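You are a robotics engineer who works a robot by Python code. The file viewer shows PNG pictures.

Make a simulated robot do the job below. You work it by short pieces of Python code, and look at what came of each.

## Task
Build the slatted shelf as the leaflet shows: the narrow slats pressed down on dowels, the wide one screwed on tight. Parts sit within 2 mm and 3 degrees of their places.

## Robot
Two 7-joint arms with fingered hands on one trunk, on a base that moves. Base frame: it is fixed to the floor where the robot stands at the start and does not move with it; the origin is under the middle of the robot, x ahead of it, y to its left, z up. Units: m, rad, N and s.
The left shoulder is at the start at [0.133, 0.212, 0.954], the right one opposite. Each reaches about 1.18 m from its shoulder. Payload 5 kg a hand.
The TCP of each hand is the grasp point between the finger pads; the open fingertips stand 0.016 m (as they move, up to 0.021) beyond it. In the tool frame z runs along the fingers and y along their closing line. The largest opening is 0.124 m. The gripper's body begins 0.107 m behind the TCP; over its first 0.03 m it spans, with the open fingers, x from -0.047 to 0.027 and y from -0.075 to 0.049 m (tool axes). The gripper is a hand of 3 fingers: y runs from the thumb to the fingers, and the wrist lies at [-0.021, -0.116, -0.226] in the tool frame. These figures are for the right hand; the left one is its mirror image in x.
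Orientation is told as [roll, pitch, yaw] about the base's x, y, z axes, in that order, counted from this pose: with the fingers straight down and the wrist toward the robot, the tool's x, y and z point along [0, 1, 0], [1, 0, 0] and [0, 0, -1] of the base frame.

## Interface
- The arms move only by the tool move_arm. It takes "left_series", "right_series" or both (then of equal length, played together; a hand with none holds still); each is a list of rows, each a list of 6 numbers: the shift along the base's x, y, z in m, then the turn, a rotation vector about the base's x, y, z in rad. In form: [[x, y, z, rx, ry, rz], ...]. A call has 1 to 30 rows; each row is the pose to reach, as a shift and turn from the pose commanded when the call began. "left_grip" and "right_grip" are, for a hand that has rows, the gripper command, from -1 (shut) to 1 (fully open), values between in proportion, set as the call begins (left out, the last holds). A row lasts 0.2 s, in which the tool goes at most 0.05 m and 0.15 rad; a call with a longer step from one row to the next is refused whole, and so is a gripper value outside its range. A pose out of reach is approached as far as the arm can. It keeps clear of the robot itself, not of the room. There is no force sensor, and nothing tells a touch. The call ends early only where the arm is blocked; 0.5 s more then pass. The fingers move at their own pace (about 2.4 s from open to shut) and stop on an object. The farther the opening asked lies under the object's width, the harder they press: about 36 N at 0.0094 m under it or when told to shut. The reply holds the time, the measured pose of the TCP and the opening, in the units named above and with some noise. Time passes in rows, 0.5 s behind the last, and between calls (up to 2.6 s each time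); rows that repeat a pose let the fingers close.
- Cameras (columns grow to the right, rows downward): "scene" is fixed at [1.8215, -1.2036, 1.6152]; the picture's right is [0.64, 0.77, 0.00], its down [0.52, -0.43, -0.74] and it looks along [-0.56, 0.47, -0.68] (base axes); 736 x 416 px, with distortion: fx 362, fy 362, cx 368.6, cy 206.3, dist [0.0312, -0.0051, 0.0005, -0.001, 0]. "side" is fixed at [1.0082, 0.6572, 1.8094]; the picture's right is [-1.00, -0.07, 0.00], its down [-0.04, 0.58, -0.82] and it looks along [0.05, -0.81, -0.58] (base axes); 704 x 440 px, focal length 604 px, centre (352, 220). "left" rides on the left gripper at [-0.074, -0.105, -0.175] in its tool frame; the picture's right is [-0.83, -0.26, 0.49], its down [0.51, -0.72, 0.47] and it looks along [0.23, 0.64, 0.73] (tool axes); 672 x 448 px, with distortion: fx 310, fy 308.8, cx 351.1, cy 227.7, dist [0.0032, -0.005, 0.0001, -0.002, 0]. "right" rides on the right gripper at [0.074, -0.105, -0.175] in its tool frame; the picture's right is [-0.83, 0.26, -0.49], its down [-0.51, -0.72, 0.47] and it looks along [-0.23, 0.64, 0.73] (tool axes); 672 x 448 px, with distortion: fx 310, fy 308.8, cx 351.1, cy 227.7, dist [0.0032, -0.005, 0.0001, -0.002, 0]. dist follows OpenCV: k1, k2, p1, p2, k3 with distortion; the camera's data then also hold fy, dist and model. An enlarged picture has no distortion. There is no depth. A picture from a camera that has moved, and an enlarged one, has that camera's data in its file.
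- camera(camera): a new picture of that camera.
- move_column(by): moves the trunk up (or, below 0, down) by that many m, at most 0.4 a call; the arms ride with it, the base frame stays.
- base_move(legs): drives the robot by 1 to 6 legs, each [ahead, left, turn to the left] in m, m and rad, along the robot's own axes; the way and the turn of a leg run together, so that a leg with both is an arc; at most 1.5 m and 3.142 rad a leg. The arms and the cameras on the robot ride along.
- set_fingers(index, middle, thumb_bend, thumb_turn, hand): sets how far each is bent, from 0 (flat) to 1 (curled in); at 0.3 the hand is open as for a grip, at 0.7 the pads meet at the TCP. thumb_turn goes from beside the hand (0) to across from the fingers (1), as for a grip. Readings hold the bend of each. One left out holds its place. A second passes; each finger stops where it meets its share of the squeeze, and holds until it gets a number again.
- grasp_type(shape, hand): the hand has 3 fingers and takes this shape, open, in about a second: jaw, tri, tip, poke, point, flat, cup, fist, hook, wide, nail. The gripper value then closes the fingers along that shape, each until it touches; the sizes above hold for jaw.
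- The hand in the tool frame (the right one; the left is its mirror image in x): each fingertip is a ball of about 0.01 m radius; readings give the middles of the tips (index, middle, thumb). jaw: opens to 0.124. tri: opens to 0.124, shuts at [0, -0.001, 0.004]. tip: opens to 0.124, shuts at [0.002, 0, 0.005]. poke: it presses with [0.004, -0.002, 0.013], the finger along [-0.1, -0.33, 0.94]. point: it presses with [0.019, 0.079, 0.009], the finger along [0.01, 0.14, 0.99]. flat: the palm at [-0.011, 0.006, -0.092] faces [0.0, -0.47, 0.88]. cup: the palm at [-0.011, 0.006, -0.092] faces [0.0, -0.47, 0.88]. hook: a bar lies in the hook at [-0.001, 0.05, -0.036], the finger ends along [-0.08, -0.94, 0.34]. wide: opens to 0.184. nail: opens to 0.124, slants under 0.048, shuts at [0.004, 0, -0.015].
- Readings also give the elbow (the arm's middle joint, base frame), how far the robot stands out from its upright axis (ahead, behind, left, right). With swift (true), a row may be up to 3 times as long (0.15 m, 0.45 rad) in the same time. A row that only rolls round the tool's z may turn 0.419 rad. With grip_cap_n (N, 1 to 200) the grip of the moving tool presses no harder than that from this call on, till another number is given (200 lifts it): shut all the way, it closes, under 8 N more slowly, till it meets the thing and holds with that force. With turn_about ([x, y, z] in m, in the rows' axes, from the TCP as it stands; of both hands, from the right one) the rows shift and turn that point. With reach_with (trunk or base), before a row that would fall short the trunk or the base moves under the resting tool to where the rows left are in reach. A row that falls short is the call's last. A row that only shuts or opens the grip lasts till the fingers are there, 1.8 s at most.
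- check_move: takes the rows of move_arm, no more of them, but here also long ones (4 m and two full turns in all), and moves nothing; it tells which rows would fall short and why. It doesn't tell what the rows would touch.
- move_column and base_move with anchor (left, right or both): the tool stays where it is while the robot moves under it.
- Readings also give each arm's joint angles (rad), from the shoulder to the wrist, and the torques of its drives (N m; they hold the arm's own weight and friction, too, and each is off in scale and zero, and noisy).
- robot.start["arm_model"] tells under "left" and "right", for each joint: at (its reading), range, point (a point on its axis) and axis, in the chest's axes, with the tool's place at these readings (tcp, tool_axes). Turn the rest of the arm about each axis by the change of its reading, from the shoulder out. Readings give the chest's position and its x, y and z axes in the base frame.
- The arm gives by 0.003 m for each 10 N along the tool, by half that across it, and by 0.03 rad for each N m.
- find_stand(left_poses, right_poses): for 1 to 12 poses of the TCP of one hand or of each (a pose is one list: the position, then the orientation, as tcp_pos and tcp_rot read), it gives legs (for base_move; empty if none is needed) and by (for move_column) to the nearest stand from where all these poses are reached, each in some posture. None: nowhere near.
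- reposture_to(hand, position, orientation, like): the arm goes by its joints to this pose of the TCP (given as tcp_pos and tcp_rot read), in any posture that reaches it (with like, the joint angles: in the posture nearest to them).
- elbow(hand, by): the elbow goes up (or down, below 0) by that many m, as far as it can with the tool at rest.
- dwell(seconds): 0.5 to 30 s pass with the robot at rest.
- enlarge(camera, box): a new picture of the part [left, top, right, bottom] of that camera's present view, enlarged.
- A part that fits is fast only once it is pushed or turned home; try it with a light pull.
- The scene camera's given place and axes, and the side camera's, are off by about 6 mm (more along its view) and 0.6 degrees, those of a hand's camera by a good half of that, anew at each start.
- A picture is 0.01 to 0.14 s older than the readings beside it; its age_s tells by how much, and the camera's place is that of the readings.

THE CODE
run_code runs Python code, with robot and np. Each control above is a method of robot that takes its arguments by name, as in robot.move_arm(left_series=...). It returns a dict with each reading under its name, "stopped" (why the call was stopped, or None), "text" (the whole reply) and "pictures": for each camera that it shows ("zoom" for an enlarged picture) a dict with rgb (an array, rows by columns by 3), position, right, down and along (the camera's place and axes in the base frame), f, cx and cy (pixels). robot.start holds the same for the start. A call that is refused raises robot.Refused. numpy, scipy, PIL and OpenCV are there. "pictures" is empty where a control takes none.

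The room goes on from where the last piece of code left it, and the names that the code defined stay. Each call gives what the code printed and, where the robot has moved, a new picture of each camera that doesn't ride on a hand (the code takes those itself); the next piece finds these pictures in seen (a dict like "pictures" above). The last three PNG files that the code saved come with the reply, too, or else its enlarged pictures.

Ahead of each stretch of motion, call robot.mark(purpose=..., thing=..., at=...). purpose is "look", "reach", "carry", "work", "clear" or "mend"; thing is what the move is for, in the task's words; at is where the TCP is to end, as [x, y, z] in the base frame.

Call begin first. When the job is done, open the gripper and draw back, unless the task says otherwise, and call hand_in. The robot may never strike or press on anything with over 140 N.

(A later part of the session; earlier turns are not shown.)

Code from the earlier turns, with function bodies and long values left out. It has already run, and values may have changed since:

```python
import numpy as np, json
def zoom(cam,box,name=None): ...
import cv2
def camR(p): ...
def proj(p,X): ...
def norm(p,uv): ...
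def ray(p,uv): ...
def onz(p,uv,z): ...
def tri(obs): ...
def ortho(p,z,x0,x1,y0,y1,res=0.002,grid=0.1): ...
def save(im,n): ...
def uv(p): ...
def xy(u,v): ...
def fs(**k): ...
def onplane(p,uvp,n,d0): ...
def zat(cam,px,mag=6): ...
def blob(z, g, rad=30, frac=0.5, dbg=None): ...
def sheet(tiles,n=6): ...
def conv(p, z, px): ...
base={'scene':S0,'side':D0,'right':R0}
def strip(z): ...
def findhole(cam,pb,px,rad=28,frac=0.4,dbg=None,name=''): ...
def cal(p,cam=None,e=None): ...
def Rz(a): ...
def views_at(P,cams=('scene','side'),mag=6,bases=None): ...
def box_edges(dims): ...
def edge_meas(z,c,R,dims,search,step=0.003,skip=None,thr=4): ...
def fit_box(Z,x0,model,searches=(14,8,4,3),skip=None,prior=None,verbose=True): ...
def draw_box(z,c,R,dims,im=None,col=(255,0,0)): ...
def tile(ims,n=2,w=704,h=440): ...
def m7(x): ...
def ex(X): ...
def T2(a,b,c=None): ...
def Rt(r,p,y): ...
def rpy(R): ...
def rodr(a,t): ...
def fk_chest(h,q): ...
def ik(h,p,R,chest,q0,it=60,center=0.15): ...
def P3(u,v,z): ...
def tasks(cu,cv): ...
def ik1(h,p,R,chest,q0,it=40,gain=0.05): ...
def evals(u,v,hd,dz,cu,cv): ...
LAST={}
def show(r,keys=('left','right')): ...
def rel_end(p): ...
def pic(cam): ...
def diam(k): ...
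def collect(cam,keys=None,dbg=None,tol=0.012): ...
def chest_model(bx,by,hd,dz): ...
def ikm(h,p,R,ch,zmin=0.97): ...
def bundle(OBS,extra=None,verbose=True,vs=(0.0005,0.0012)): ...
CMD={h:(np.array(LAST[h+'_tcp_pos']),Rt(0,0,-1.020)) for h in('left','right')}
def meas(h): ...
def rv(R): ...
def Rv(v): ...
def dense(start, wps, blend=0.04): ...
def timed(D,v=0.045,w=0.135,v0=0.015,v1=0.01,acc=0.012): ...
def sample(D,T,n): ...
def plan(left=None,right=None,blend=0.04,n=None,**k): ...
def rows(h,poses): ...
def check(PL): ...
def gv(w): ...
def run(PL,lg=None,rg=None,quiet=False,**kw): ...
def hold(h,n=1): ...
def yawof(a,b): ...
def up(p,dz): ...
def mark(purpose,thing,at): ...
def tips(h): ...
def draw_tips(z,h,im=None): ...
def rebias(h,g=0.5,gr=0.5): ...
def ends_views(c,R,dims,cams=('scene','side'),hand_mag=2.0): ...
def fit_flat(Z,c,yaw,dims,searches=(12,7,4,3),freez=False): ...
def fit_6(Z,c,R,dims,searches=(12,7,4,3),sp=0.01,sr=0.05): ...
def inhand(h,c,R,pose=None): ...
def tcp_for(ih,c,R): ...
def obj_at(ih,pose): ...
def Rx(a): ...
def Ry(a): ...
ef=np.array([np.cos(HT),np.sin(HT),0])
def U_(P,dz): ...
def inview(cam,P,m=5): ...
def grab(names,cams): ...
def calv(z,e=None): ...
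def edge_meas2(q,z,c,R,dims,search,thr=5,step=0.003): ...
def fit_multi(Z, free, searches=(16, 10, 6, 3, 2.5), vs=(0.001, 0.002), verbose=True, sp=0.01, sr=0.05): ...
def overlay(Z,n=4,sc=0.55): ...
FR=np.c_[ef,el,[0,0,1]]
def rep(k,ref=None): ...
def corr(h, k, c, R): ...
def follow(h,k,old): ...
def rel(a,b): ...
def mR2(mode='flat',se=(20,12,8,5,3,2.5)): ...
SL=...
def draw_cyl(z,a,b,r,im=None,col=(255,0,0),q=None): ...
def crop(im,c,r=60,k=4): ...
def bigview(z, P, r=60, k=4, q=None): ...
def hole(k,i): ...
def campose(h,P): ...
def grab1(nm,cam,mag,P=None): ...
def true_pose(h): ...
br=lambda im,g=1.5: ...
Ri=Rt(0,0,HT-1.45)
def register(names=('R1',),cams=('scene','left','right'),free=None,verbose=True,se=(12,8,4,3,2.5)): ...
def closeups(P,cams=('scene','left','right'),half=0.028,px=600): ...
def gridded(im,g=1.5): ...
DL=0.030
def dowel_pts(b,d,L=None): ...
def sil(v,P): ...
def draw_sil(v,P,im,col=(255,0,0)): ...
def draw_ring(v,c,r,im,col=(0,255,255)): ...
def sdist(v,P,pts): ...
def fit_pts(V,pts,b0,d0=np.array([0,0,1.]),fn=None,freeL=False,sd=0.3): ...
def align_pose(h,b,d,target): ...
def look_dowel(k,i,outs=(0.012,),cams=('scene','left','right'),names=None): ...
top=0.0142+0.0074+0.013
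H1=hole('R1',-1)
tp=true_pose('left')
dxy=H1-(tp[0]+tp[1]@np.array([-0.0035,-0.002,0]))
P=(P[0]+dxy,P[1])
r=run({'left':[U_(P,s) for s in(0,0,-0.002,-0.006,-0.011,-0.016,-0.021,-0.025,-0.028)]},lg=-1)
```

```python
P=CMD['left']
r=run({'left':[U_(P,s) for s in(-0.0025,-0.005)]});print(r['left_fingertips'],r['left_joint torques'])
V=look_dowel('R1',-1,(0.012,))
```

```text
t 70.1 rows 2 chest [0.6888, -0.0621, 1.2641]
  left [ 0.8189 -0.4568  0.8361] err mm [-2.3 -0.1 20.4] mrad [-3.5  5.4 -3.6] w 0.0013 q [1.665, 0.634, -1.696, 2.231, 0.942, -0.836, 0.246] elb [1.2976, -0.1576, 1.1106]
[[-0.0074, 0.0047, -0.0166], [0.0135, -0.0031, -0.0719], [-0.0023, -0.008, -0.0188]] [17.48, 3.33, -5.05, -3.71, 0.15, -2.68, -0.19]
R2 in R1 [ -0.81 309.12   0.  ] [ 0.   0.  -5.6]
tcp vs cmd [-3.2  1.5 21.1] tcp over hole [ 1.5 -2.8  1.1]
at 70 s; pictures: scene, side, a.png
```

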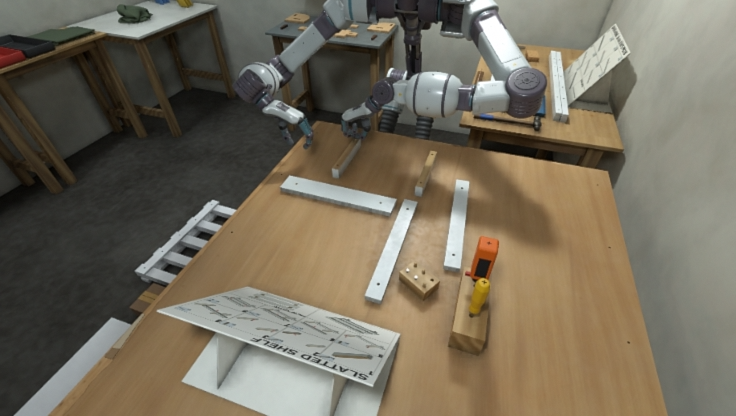

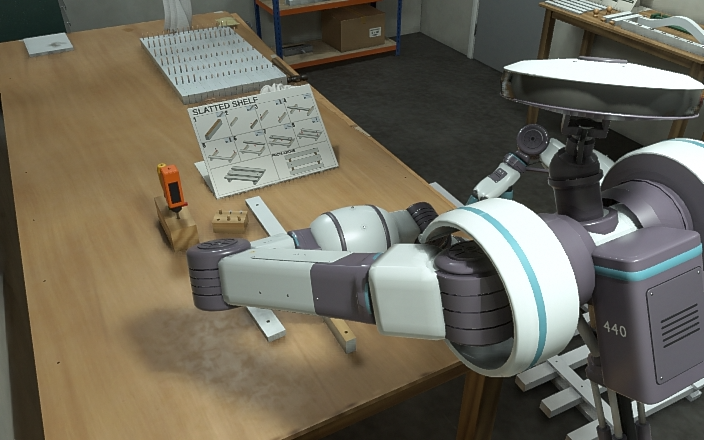

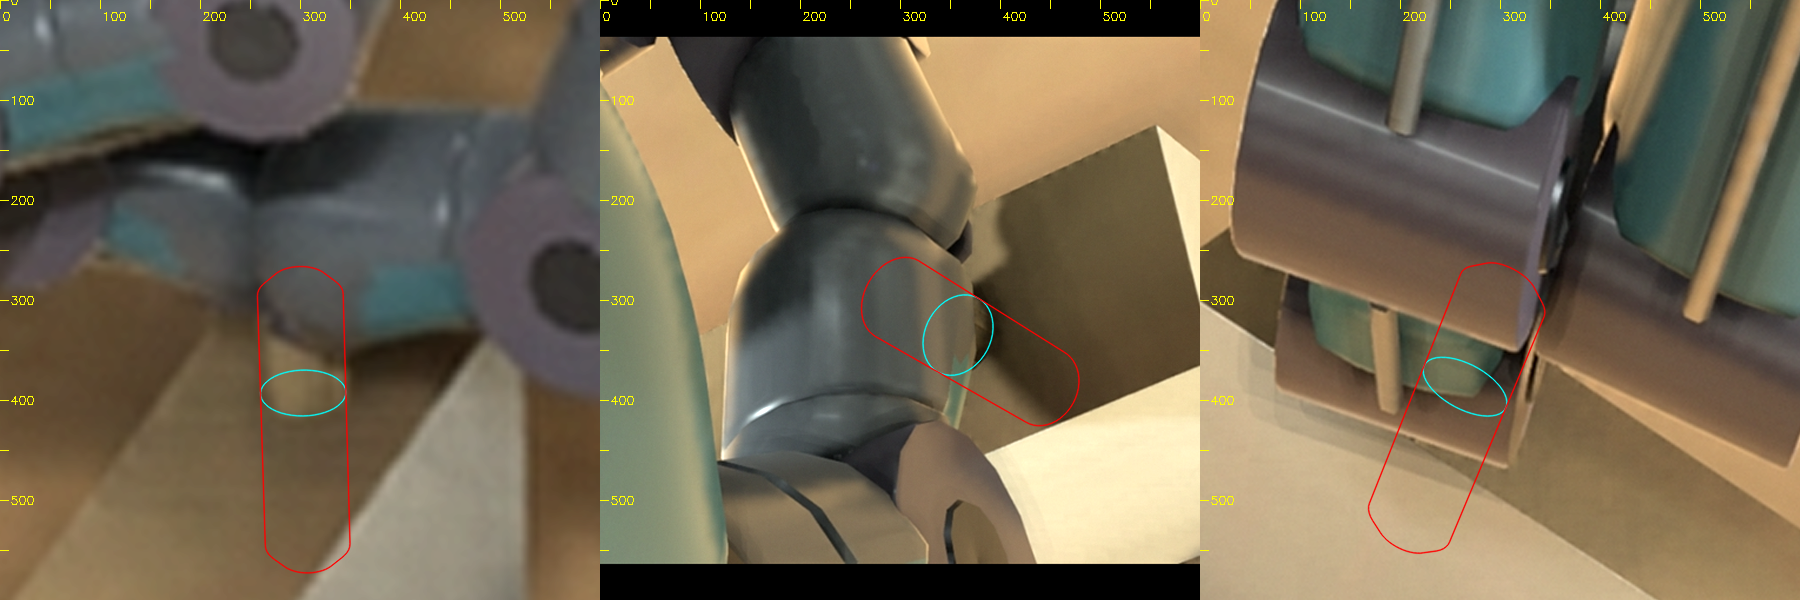

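```python
P=CMD['left'];H1=hole('R1',-1)
mark('clear','the first dowel',up(H1,0.04))
r=run({'left':[U_(P,s) for s in(0.009,0.018,0.027,0.042,0.06)]})
V=look_dowel('R1',-1,(0.012,))
V=closeups(up(hole('R1',-1),0.006),half=0.016)
def ruler(v,H,im,zs=(0.008,0.010,0.012,0.014),r=0.002):
    for z in zs:
        c=up(H,z);q=v['position'];d=np.r_[(q-c)[:2],0];d/=np.linalg.norm(d);e=np.cross(d,[0,0,1.])
        for sg in(-1,1):
            U=proj(v,np.array([c+sg*e*0.005,c+sg*e*0.008]));cv2.line(im,tuple(np.round(U[0]).astype(int)),tuple(np.round(U[1]).astype(int)),(255,0,0),1,cv2.LINE_AA)
        cv2.putText(im,'%g'%round(z*1000,1),tuple(np.round(U[1]).astype(int)),0,0.45,(255,255,0),1)
    return im
save(np.hstack([ruler(v,hole('R1',-1),draw_ring(v,hole('R1',-1),0.004,gridded(v['rgb']))) for v in V]),'a')
```

```text
t 71.6 rows 5 chest [0.6904, -0.0649, 1.2643]
  left [ 0.8208 -0.4561  0.8766] err mm [-0.4  0.6  0.9] mrad [ 1.5 -0.9  1.4] w 0.0001 q [1.721, 0.639, -1.66, 2.278, 1.007, -0.885, 0.267] elb [1.301, -0.1618, 1.1323]
R2 in R1 [ -0.83 309.14   0.  ] [ 0.   0.  -5.8]
tcp vs cmd [-1.2 -0.5  2.4] tcp over hole [ 4.  -2.1 42.5]
at 86 s; pictures: scene, side, a.png
```

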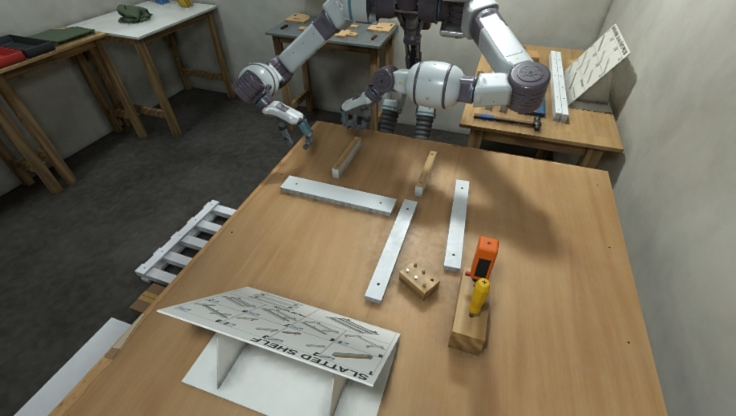

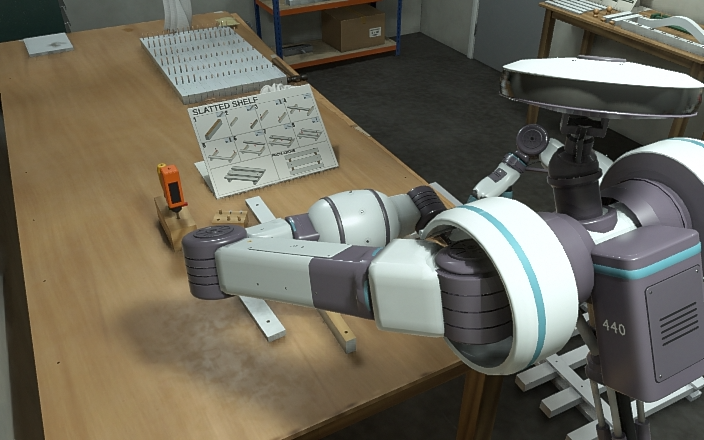

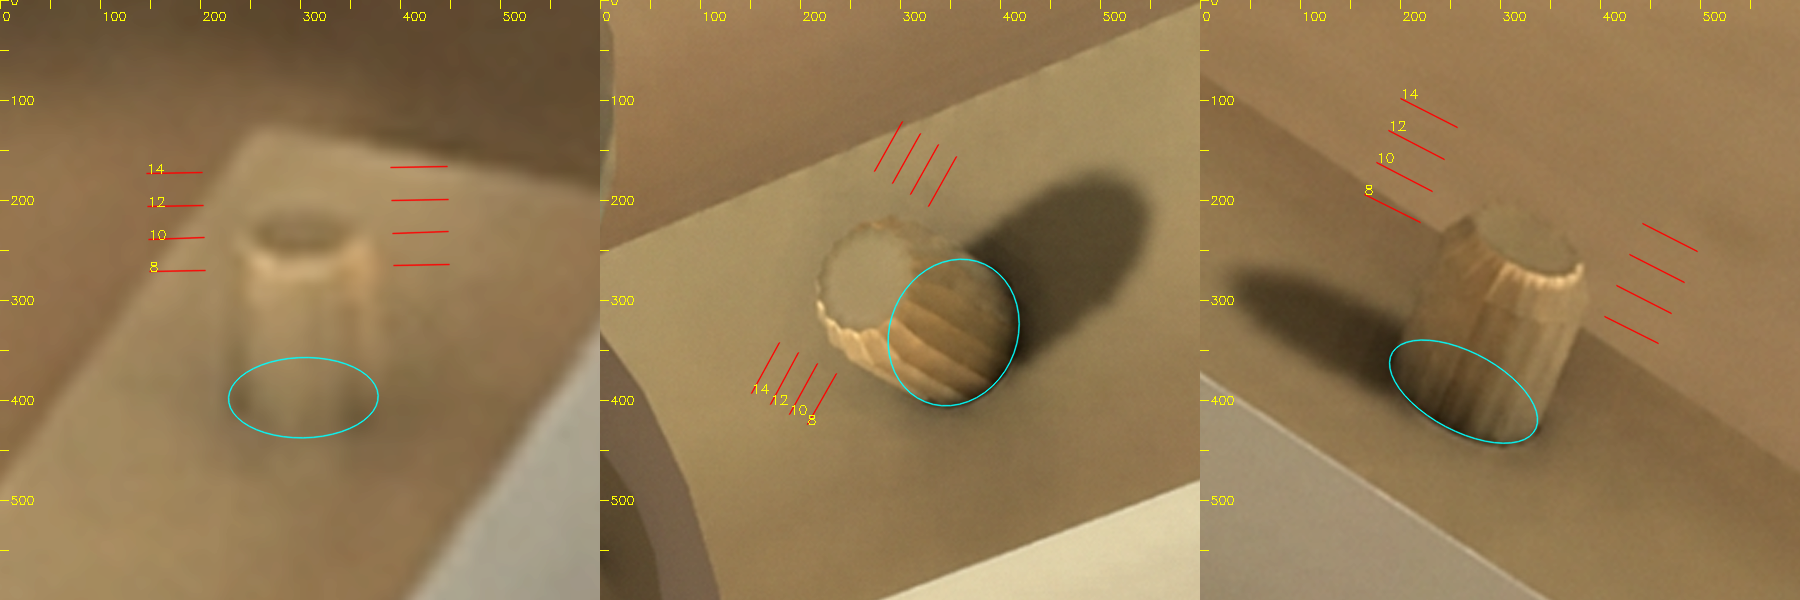

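```python
def dowel_pts(b,d,L=None):
    L=L or DL;e1=np.cross(d,[1,0,0]);e1/=np.linalg.norm(e1);e2=np.cross(d,e1);th=np.linspace(0,2*np.pi,48,endpoint=False)
    ring=np.outer(np.cos(th),e1)+np.outer(np.sin(th),e2)
    return np.vstack([b+s*d+r*ring for s,r in((0,.0027),(.0025,.0039),(L-.0025,.0039),(L,.0027))])
PIN=np.array([-0.0035,-0.0012,0])
def above_slot(n,yaw,dz): 
    R=Rt(0,0,yaw);return up(SL[n],dz)-R@PIN,R
hv=above_slot('D4',np.radians(-77),0.04)
PL=plan(left=[(up(CMD['left'][0],0.04)+0.03*ef,CMD['left'][1]),(up(hv[0],0.05)+[-0.06,0,0],hv[1]),hv],blend=0.05)
check(PL)
mark('reach','the second dowel',up(SL['D4'],-0.004))
r=run(PL,lg=gv(0.02),grip_cap_n=8)
def look_block(n):
    base['left']=pic('left');Z=[grab1('blk','left',2.5),grab1('blk','scene',6)];fit_multi(Z,{},searches=(12,8,4,3));tp=true_pose('left')
    print('tcp vs cmd',((tp[0]-CMD['left'][0])*1000).round(1),n,'in tool',(tp[1].T@(SL[n]-tp[0])*1000).round(1),'tips',LAST['left_fingertips']);return tp,Z
tp,Z=look_block('D4')
Zs=views_at(np.array([1.52,-0.68,0.98]),('scene','side'),mag=3.5)
save(tile([base['left']['rgb'],overlay(Z[:1],1,1)]+[z['rgb'] for z in Zs]),'a')
```

```text
19 rows: every row is in reach
left fingertips at the last pose, as now bent (base frame): [[1.477, -0.751, 0.887], [1.494, -0.738, 0.94], [1.479, -0.738, 0.889]]
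t 92.6 rows 19 chest [0.69, -0.0647, 1.2623]
  left [ 1.4823 -0.7434  0.8732] err mm [-0.   2.   1.7] mrad [ 4.   5.  -0.1] w 0.0192 q [1.799, 0.454, -1.395, 0.574, 1.571, -0.824, -0.288] elb [1.2608, -0.2444, 1.157]
 view left [ 0.3  0.6 -0.4 -1.6 -1.8 -4.5]
  [('le', 'blk', 100, 112), ('sc', 'blk', 61, 142)]
tcp vs cmd [-0.5  2.4  1.7] D4 in tool [-3.5  1.5 41.7] tips [[-0.0056, 0.0193, -0.0147], [0.0137, -0.0041, -0.0557], [-0.0035, -0.021, -0.0175]]
at 93 s; pictures: scene, side, a.png
```

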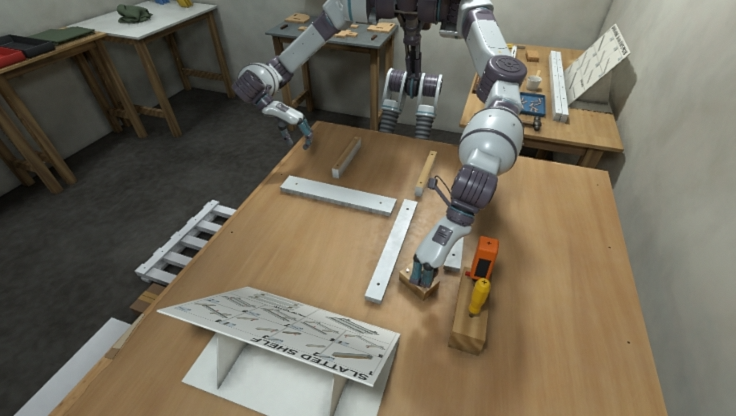

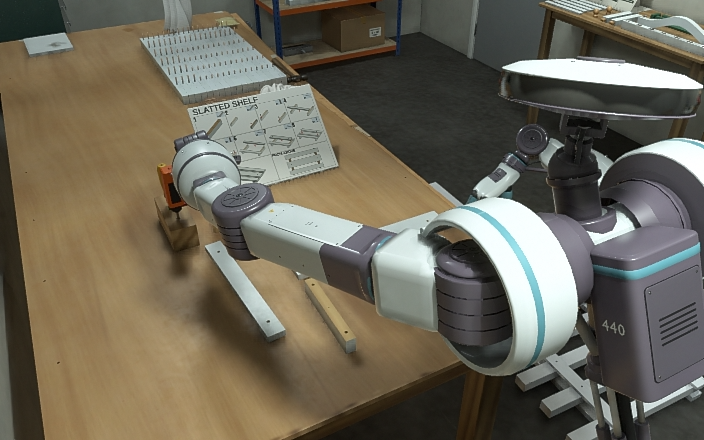

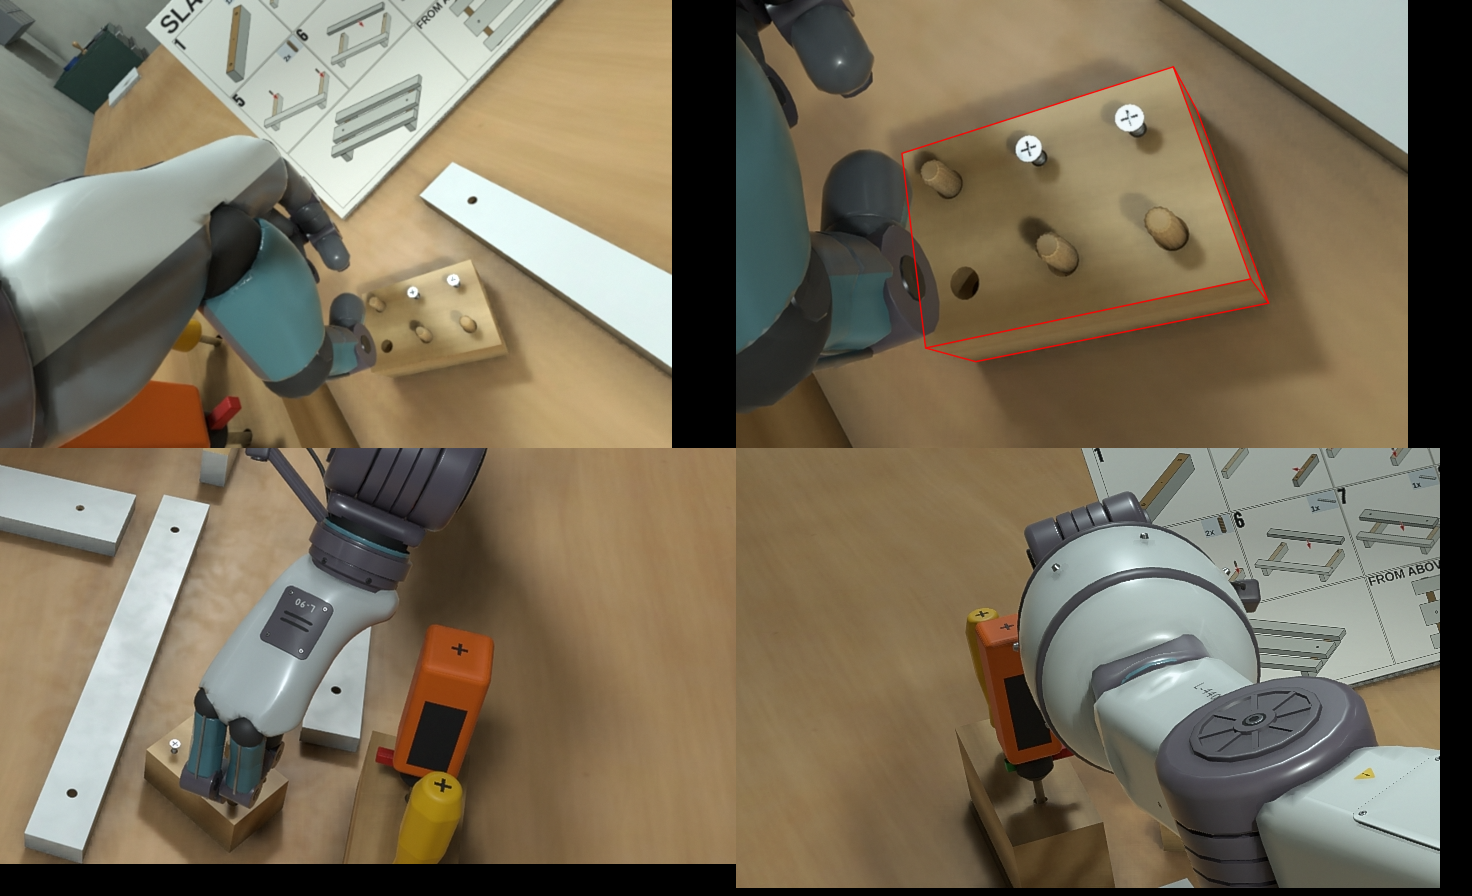

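```python
def down_to(n,tp,zs=-0.0047):
    e=tp[1].T@(SL[n]-tp[0])-np.array([PIN[0],PIN[1],zs]);d=tp[1]@e
    P=(CMD['left'][0]+d,CMD['left'][1])
    return run(plan(left=[U_(P,0.022),P],blend=0.01,v1=0.003,acc=0.005))
r=down_to('D4',tp)
tp,Z=look_block('D4')
T=tips('left')[[0,2]].mean(0)
Zs=views_at(T,('left',),mag=3.5)+views_at(np.array([1.52,-0.68,0.95]),('scene',),mag=3.5)
save(tile([br(draw_tips(Zs[0],'left')),Zs[1]['rgb']]),'a')
```

```text
t 93.9 rows 4 chest [0.6899, -0.0646, 1.2623]
  left [ 1.4819 -0.7479  0.825 ] err mm [-0.9 -0.1 -0.1] mrad [6.1 0.4 1.9] w 0.0195 q [1.751, 0.375, -1.342, 0.422, 1.592, -0.785, -0.403] elb [1.2352, -0.2685, 1.1372]
 view left [-0.3 -0.9  0.6 -2.5 -0.6 -3.1]
  [('le', 'blk', 114, 123), ('sc', 'blk', 43, 97)]
tcp vs cmd [-0.8 -1.7  0.2] D4 in tool [-2.2 -5.2 -6.1] tips [[-0.0056, 0.0193, -0.0147], [0.0137, -0.0041, -0.0557], [-0.0035, -0.021, -0.0175]]
at 94 s; pictures: scene, side, a.png
```

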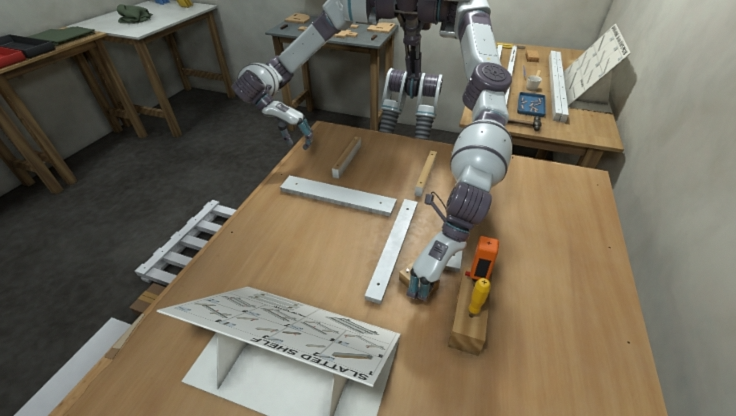

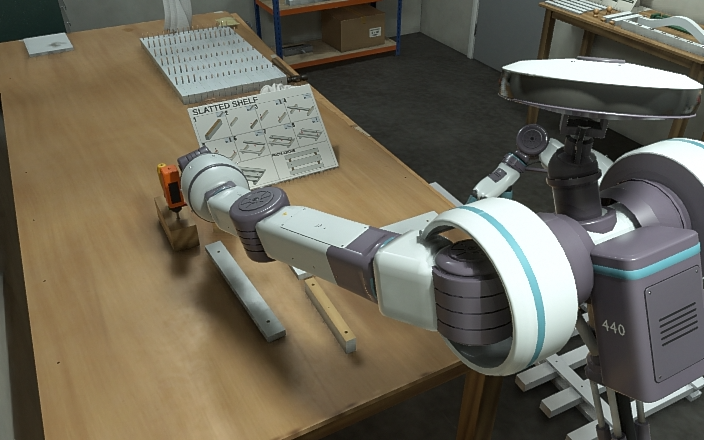

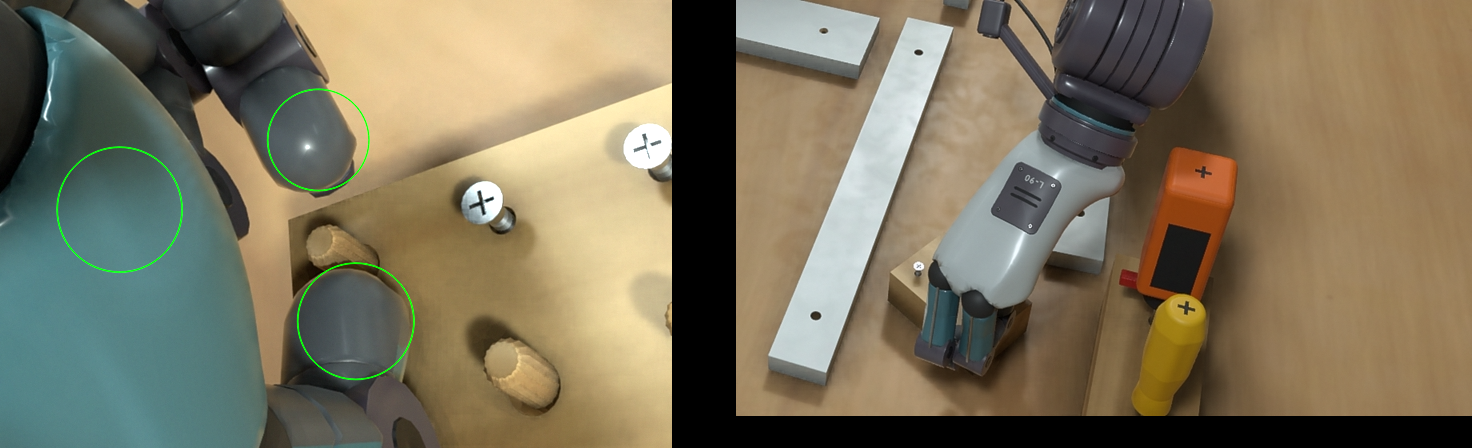

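```python
e=tp[1].T@(SL['D4']-tp[0])-np.array([PIN[0],PIN[1],-0.0044]);P=(CMD['left'][0]+tp[1]@e*np.array([0.8,0.8,1]),CMD['left'][1])
r=run({'left':[P]})
tp,Z=look_block('D4')
r=run(hold('left'),lg=-1,grip_cap_n=8)
tp,Z=look_block('D4')
T=tips('left')[[0,2]].mean(0)
Zs=views_at(T,('left',),mag=4)
save(tile([br(draw_tips(Zs[0],'left')),br(Zs[0]['rgb'])]),'a')
```

```text
t 94.6 rows 1 chest [0.6919, -0.0636, 1.2624]
  left [ 1.4829 -0.7426  0.8274] err mm [-0.2  1.9  0.5] mrad [ 4.6 -2.   1.9] w 0.0195 q [1.747, 0.401, -1.351, 0.471, 1.578, -0.782, -0.37] elb [1.2418, -0.2618, 1.1377]
 view left [-0.1 -0.5  0.9 -2.1 -0.2 -3.1]
  [('le', 'blk', 105, 112), ('sc', 'blk', 49, 97)]
tcp vs cmd [0.  0.5 0.3] D4 in tool [-4.6  0.  -4.3] tips [[-0.0056, 0.0193, -0.0147], [0.0137, -0.0041, -0.0557], [-0.0035, -0.021, -0.0175]]
t 96.3 rows 1 chest [0.6917, -0.0641, 1.2624]
  left [ 1.4825 -0.743   0.8272] err mm [-0.6  1.5  0.3] mrad [6.1 0.4 1.9] w 0.004 q [1.747, 0.4, -1.351, 0.469, 1.58, -0.782, -0.372] elb [1.2427, -0.2631, 1.1389]
 view left [-0.1 -0.5  1.  -2.  -1.  -3.3]
  [('le', 'blk', 109, 116), ('sc', 'blk', 50, 94)]
tcp vs cmd [-0.5  0.1 -0.1] D4 in tool [-4.  -0.3 -4.7] tips [[-0.0063, 0.0102, -0.0141], [0.0128, -0.0051, -0.0645], [-0.0022, -0.0138, -0.0171]]
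at 96 s; pictures: scene, side, a.png
```

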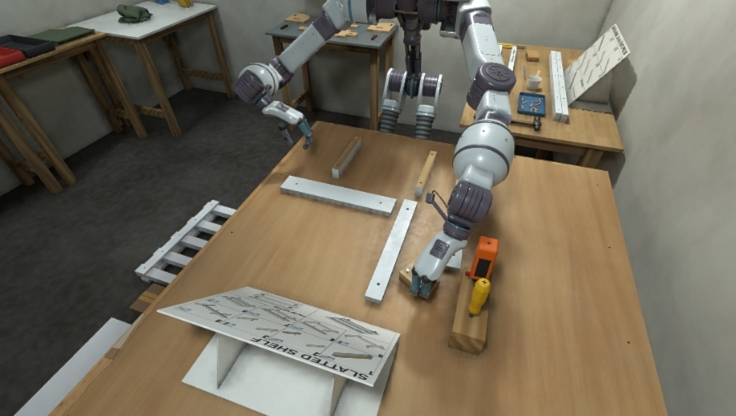

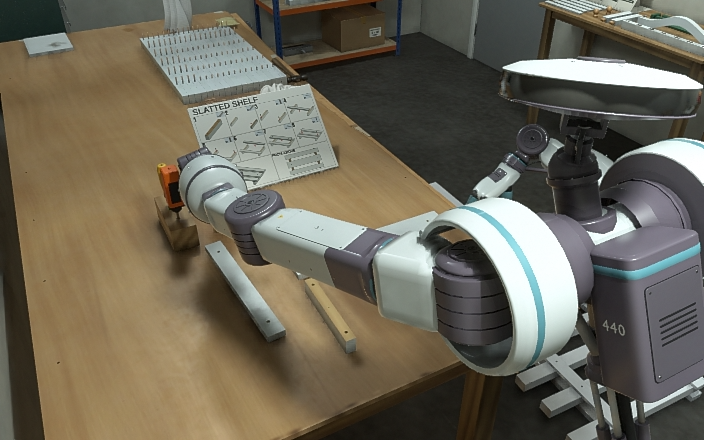

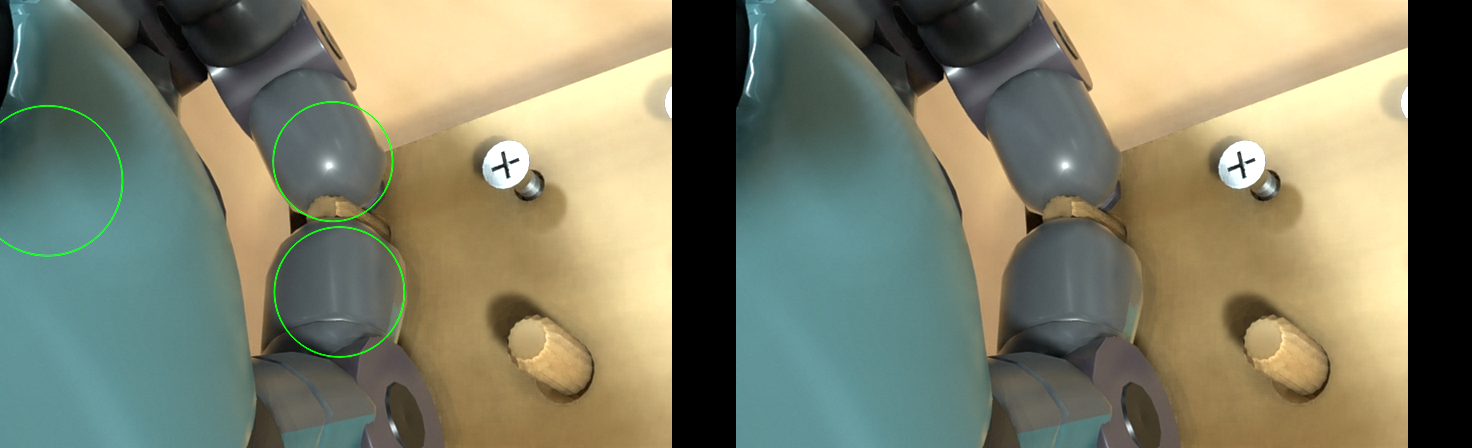

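```python
def carry_small(H,Ri,thing,lifts=(0.003,0.009,0.017,0.026),hover=0.024,via=None):
    P=CMD['left'];first=[U_(P,d) for d in lifts]
    hv=(up(H,hover)-Ri@np.array([-0.003,-0.002,0]),Ri)
    CMD['left']=first[-1]
    PL=plan(left=[(up(P[0],0.085)+[-0.01,0,0],P[1]),(up(P[0],0.10)+[-0.09,0.04,0],P[1]),U_(hv,0.06),hv],blend=0.04,v0=0.012,v1=0.006)
    CMD['left']=P;PL['left']=first+PL['left'];c=check(PL)
    if 'every row' not in c['text']: return None
    mark('carry',thing,H);return run(PL)
H2=hole('R2',-1)
r=carry_small(H2,Ri,'the second dowel');print(r['left_fingertips'])
Z=register(('R1','R2'),free={'R1':'flat','R2':'flat'});rel('R1','R2');H2=hole('R2',-1)
tp=true_pose('left');b0=tp[0]+tp[1]@np.array([-0.003,-0.0029,0.0130]);d0=np.array([0,0,1.])
V=closeups(up(H2,0.018))
save(np.hstack([draw_sil(v,dowel_pts(b0,d0),draw_ring(v,H2,0.004,gridded(v['rgb']))) for v in V]),'a')
```

```text
22 rows: every row is in reach
left fingertips at the last pose, as now bent (base frame): [[1.074, -0.298, 0.875], [1.097, -0.303, 0.925], [1.094, -0.287, 0.877]]
t 101.3 rows 22 chest [0.6907, -0.064, 1.2613]
  left [ 1.088  -0.2967  0.8604] err mm [ 2.7 -0.   0.8] mrad [-2.7  1.7  4.9] w 0.0029 q [1.656, 1.353, -1.606, 2.292, 1.641, -0.775, -0.675] elb [1.3409, 0.1637, 1.1992]
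[[-0.0072, 0.0098, -0.0147], [0.0136, -0.0029, -0.0714], [-0.003, -0.0131, -0.0171]]
R1 moved [-0.2  0.3  0.   0.  -0.  -0.4] sd [ 0.07  0.09 10.   50.   50.    0.39]
R2 moved [-0.1  0.1  0.  -0.  -0.   0.2] sd [ 0.08  0.12 10.   50.   50.    0.34]
 view left [-0.1 -0.3  0.2  1.7 -0.2  0.3]
 view right [-0.8  1.3 -1.5  0.5 -0.7  0.6]
  [('sc', 'R1', 286, 286), ('sc', 'R1', 287, 288), ('sc', 'R2', 243, 263), ('sc', 'R2', 237, 273), ('le', 'R1', 113, 127), ('le', 'R1', 35, 38), ('le', 'R2', 83, 96), ('le', 'R2', 86, 89), ('ri', 'R1', 135, 142), ('ri', 'R1', 65, 79), ('ri', 'R2', 123, 130), ('ri', 'R2', 143, 149)]
R2 in R1 [ -0.74 309.12   0.  ] [ 0.   0.  -5.2]
at 101 s; pictures: scene, side, a.png
```

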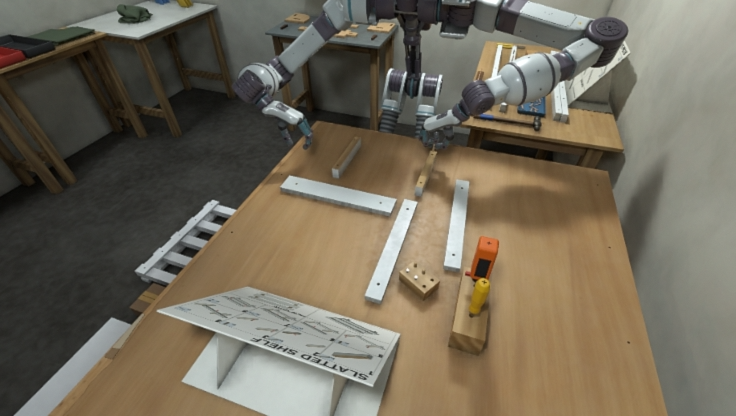

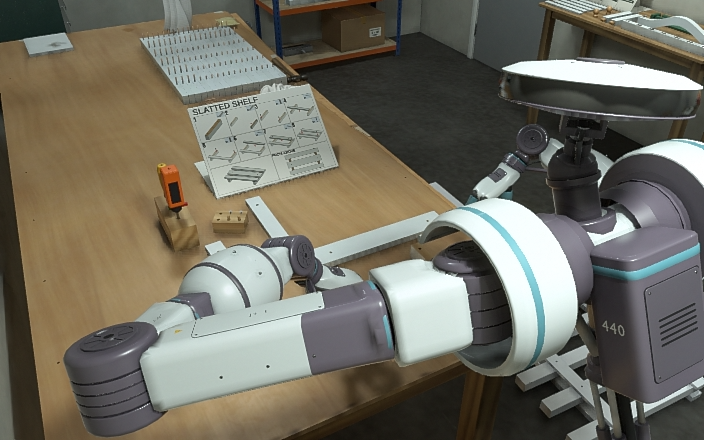

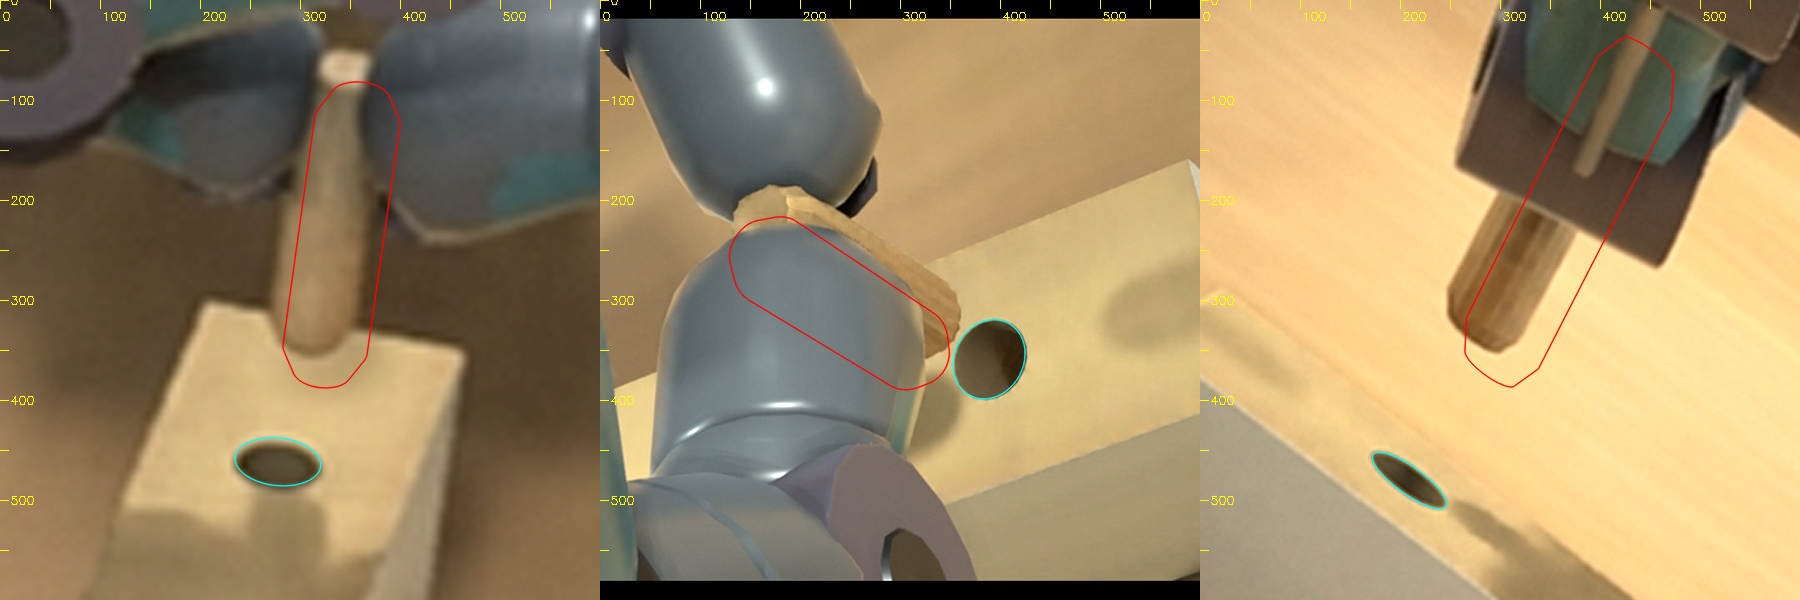

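```python
pts={'scene':[(283,200),(277,260),(273,315),(372,200),(366,260),(360,315),(310,358),(283,345),(345,348),(345,49)],
'left':[(134,215),(150,194),(178,184),(205,194),(260,228),(330,272),(357,295),(360,325),(347,348),(330,357)],
'right':[(295,197),(270,245),(247,292),(252,325),(275,345),(297,352),(325,335),(345,295),(372,240)]}
b,d=fit_pts(V,pts,b0)
print('tip-hole',FR.T@(b-H2)*1000,'dir',FR.T@d);print('in tool',tp[1].T@(b-tp[0]),tp[1].T@d)
save(np.hstack([draw_sil(v,dowel_pts(b,d),draw_ring(v,H2,0.004,gridded(v['rgb']))) for v in V]),'a')
```

```text
rms px 2.05 sd [0.1  0.09 0.12 6.7  6.95] []
tip-hole [-1.0074  1.5323 13.5008] dir [ 0.0276 -0.0073  0.9996]
in tool [-0.0057 -0.0017  0.0112] [ 0.0275  0.0123 -0.9995]
at 101 s; pictures: a.png
```

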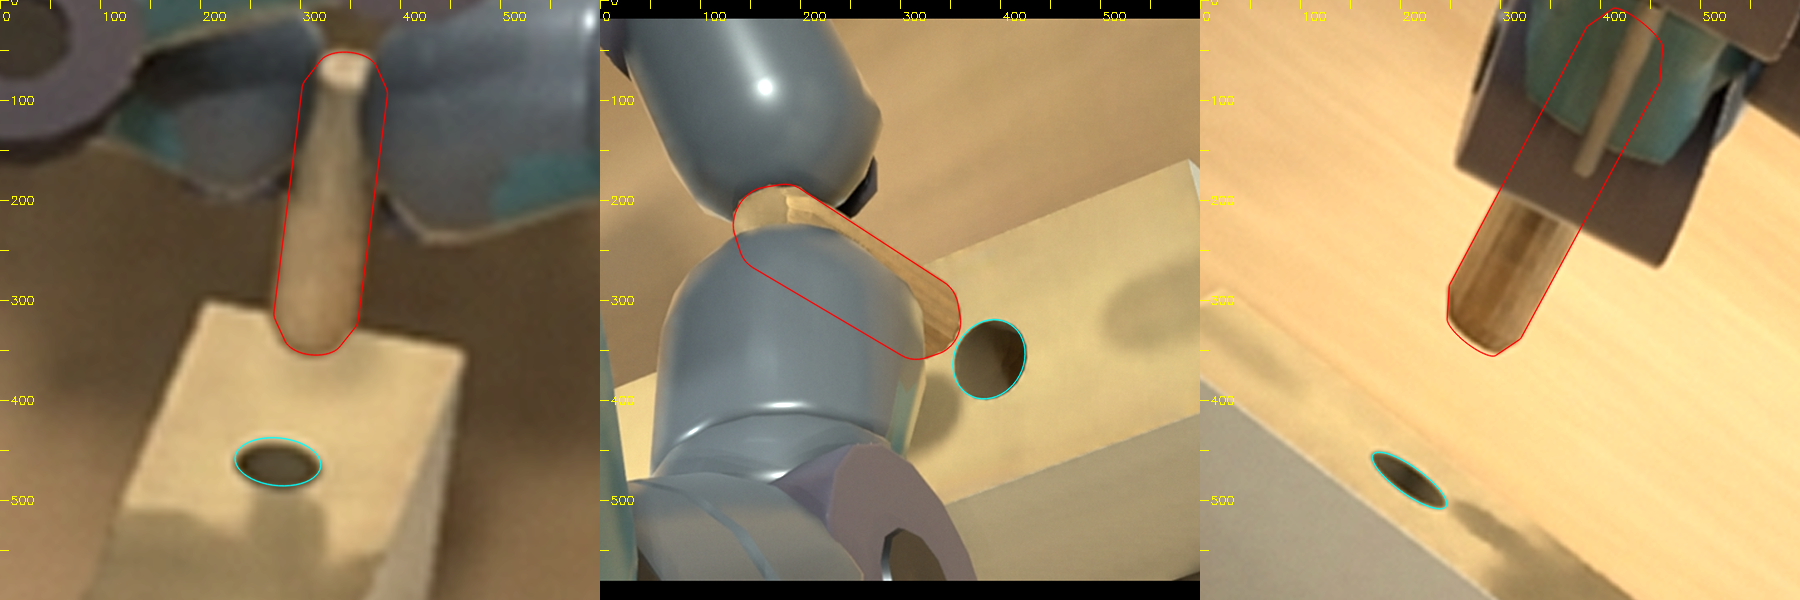

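```python
def insert(k,i,b,d,tp,thing,deep=(0.0005,-0.0015,-0.004,-0.007,-0.011),H=None,names=('R1','R2')):
    H=hole(k,i) if H is None else H;bt=tp[1].T@(b-tp[0])
    P=align_pose('left',b,d,H);mark('work',thing,up(P[0],deep[-1]))
    run(plan(left=[U_(P,0.003)],v0=0.006,v1=0.002,acc=0.003))
    register(names,verbose=False);t2=true_pose('left');e=t2[0]+t2[1]@bt-H;print('tip-hole',(FR.T@e*1000).round(2))
    if np.hypot(*e[:2])>0.0022 or e[2]<0.0008: return False
    P=(CMD['left'][0]-np.r_[0.8*e[:2],e[2]],CMD['left'][1])
    run({'left':[U_(P,s) for s in (0.0018,)+tuple(deep)]});return True
ok=insert('R2',-1,b,d,tp,'the second dowel');print(ok,LAST['left_fingertips'])
V=look_dowel('R2',-1,(0.024,))
```

```text
t 102.2 rows 3 chest [0.6908, -0.0639, 1.2613]
  left [ 1.0856 -0.2966  0.8501] err mm [1.1 1.4 0.9] mrad [1.9 3.3 4. ] w 0.0029 q [1.635, 1.347, -1.614, 2.295, 1.6, -0.74, -0.67] elb [1.3387, 0.1612, 1.1942]
tip-hole [-3.01 -0.7   4.05]
False [[-0.0072, 0.0098, -0.0147], [0.0136, -0.0029, -0.0714], [-0.003, -0.0131, -0.0171]]
R2 in R1 [ -0.56 309.13   0.  ] [ 0.   0.  -5.7]
tcp vs cmd [0.7 1.8 1.8] tcp over hole [ 2.6 -1.5 15.5]
at 102 s; pictures: scene, side, a.png
```

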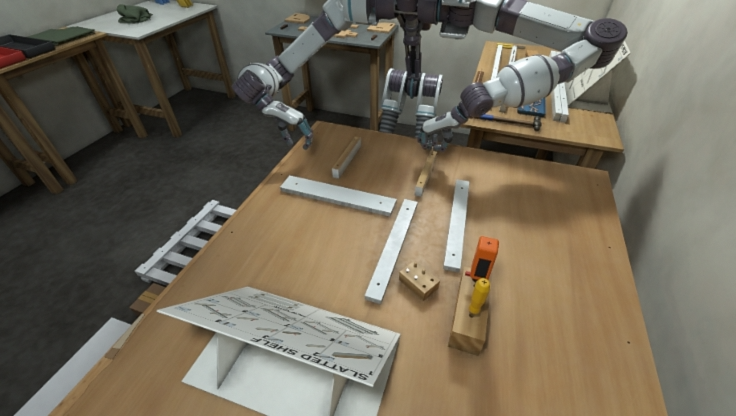

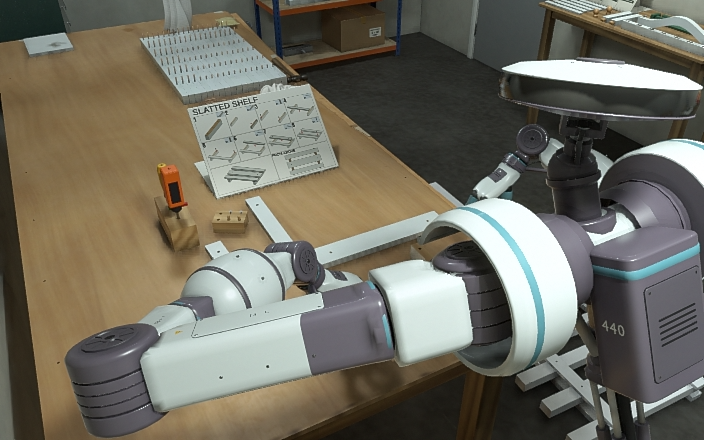

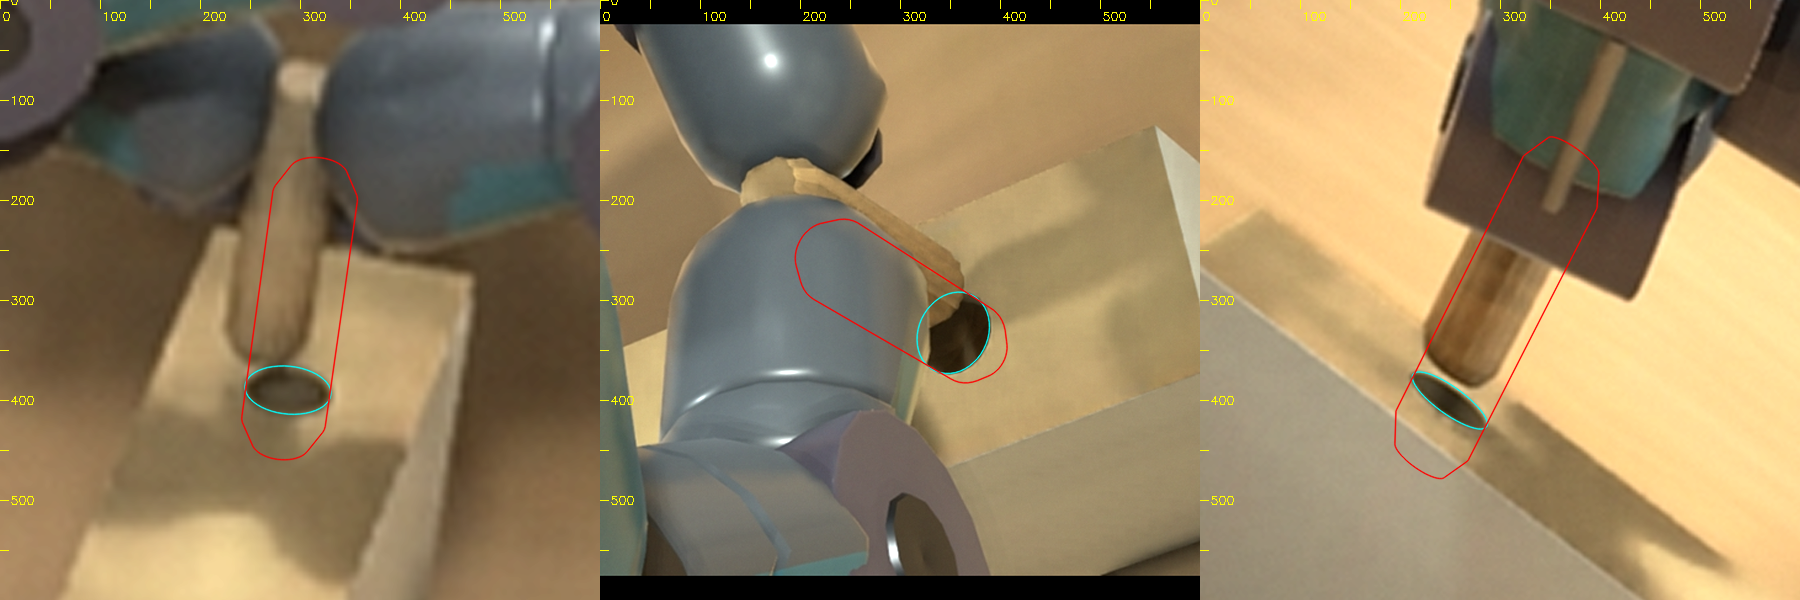

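```python
bt=tp[1].T@(b-tp[0]);dt=tp[1].T@d
Z=register(('R1','R2'),free={'R1':'flat','R2':'flat'});rel('R1','R2');H2=hole('R2',-1)
t2=true_pose('left');b2=t2[0]+t2[1]@bt;d2=t2[1]@dt;print(FR.T@(b2-H2)*1000,FR.T@d2,base['left']['position'],base['left']['age_s'])
V=closeups(up(H2,0.014))
save(np.hstack([draw_sil(v,dowel_pts(b2,d2),draw_ring(v,H2,0.004,gridded(v['rgb']))) for v in V]),'a')
```

```text
R1 moved [-0.2  0.3 -0.   0.  -0.  -0.7] sd [ 0.07  0.09 10.   50.   50.    0.39]
R2 moved [-0.1  0.2  0.  -0.   0.  -0.3] sd [ 0.07  0.11 10.   50.   50.    0.34]
 view left [ 0.5 -0.7 -0.8 -0.9  1.9  1.9]
 view right [-0.6  1.4 -1.6  0.6 -0.5  0.4]
  [('sc', 'R1', 286, 286), ('sc', 'R1', 285, 287), ('sc', 'R2', 244, 261), ('sc', 'R2', 243, 271), ('le', 'R1', 111, 119), ('le', 'R1', 37, 38), ('le', 'R2', 86, 96), ('le', 'R2', 94, 98), ('ri', 'R1', 138, 144), ('ri', 'R1', 69, 79), ('ri', 'R2', 115, 138), ('ri', 'R2', 134, 147)]
R2 in R1 [ -0.67 309.1    0.  ] [ 0.   0.  -5.3]
[-3.0187 -0.6965  4.0477] [0.0044 0.0025 1.    ] [ 1.1206 -0.1708  1.0208] 0.025
at 102 s; pictures: a.png
```

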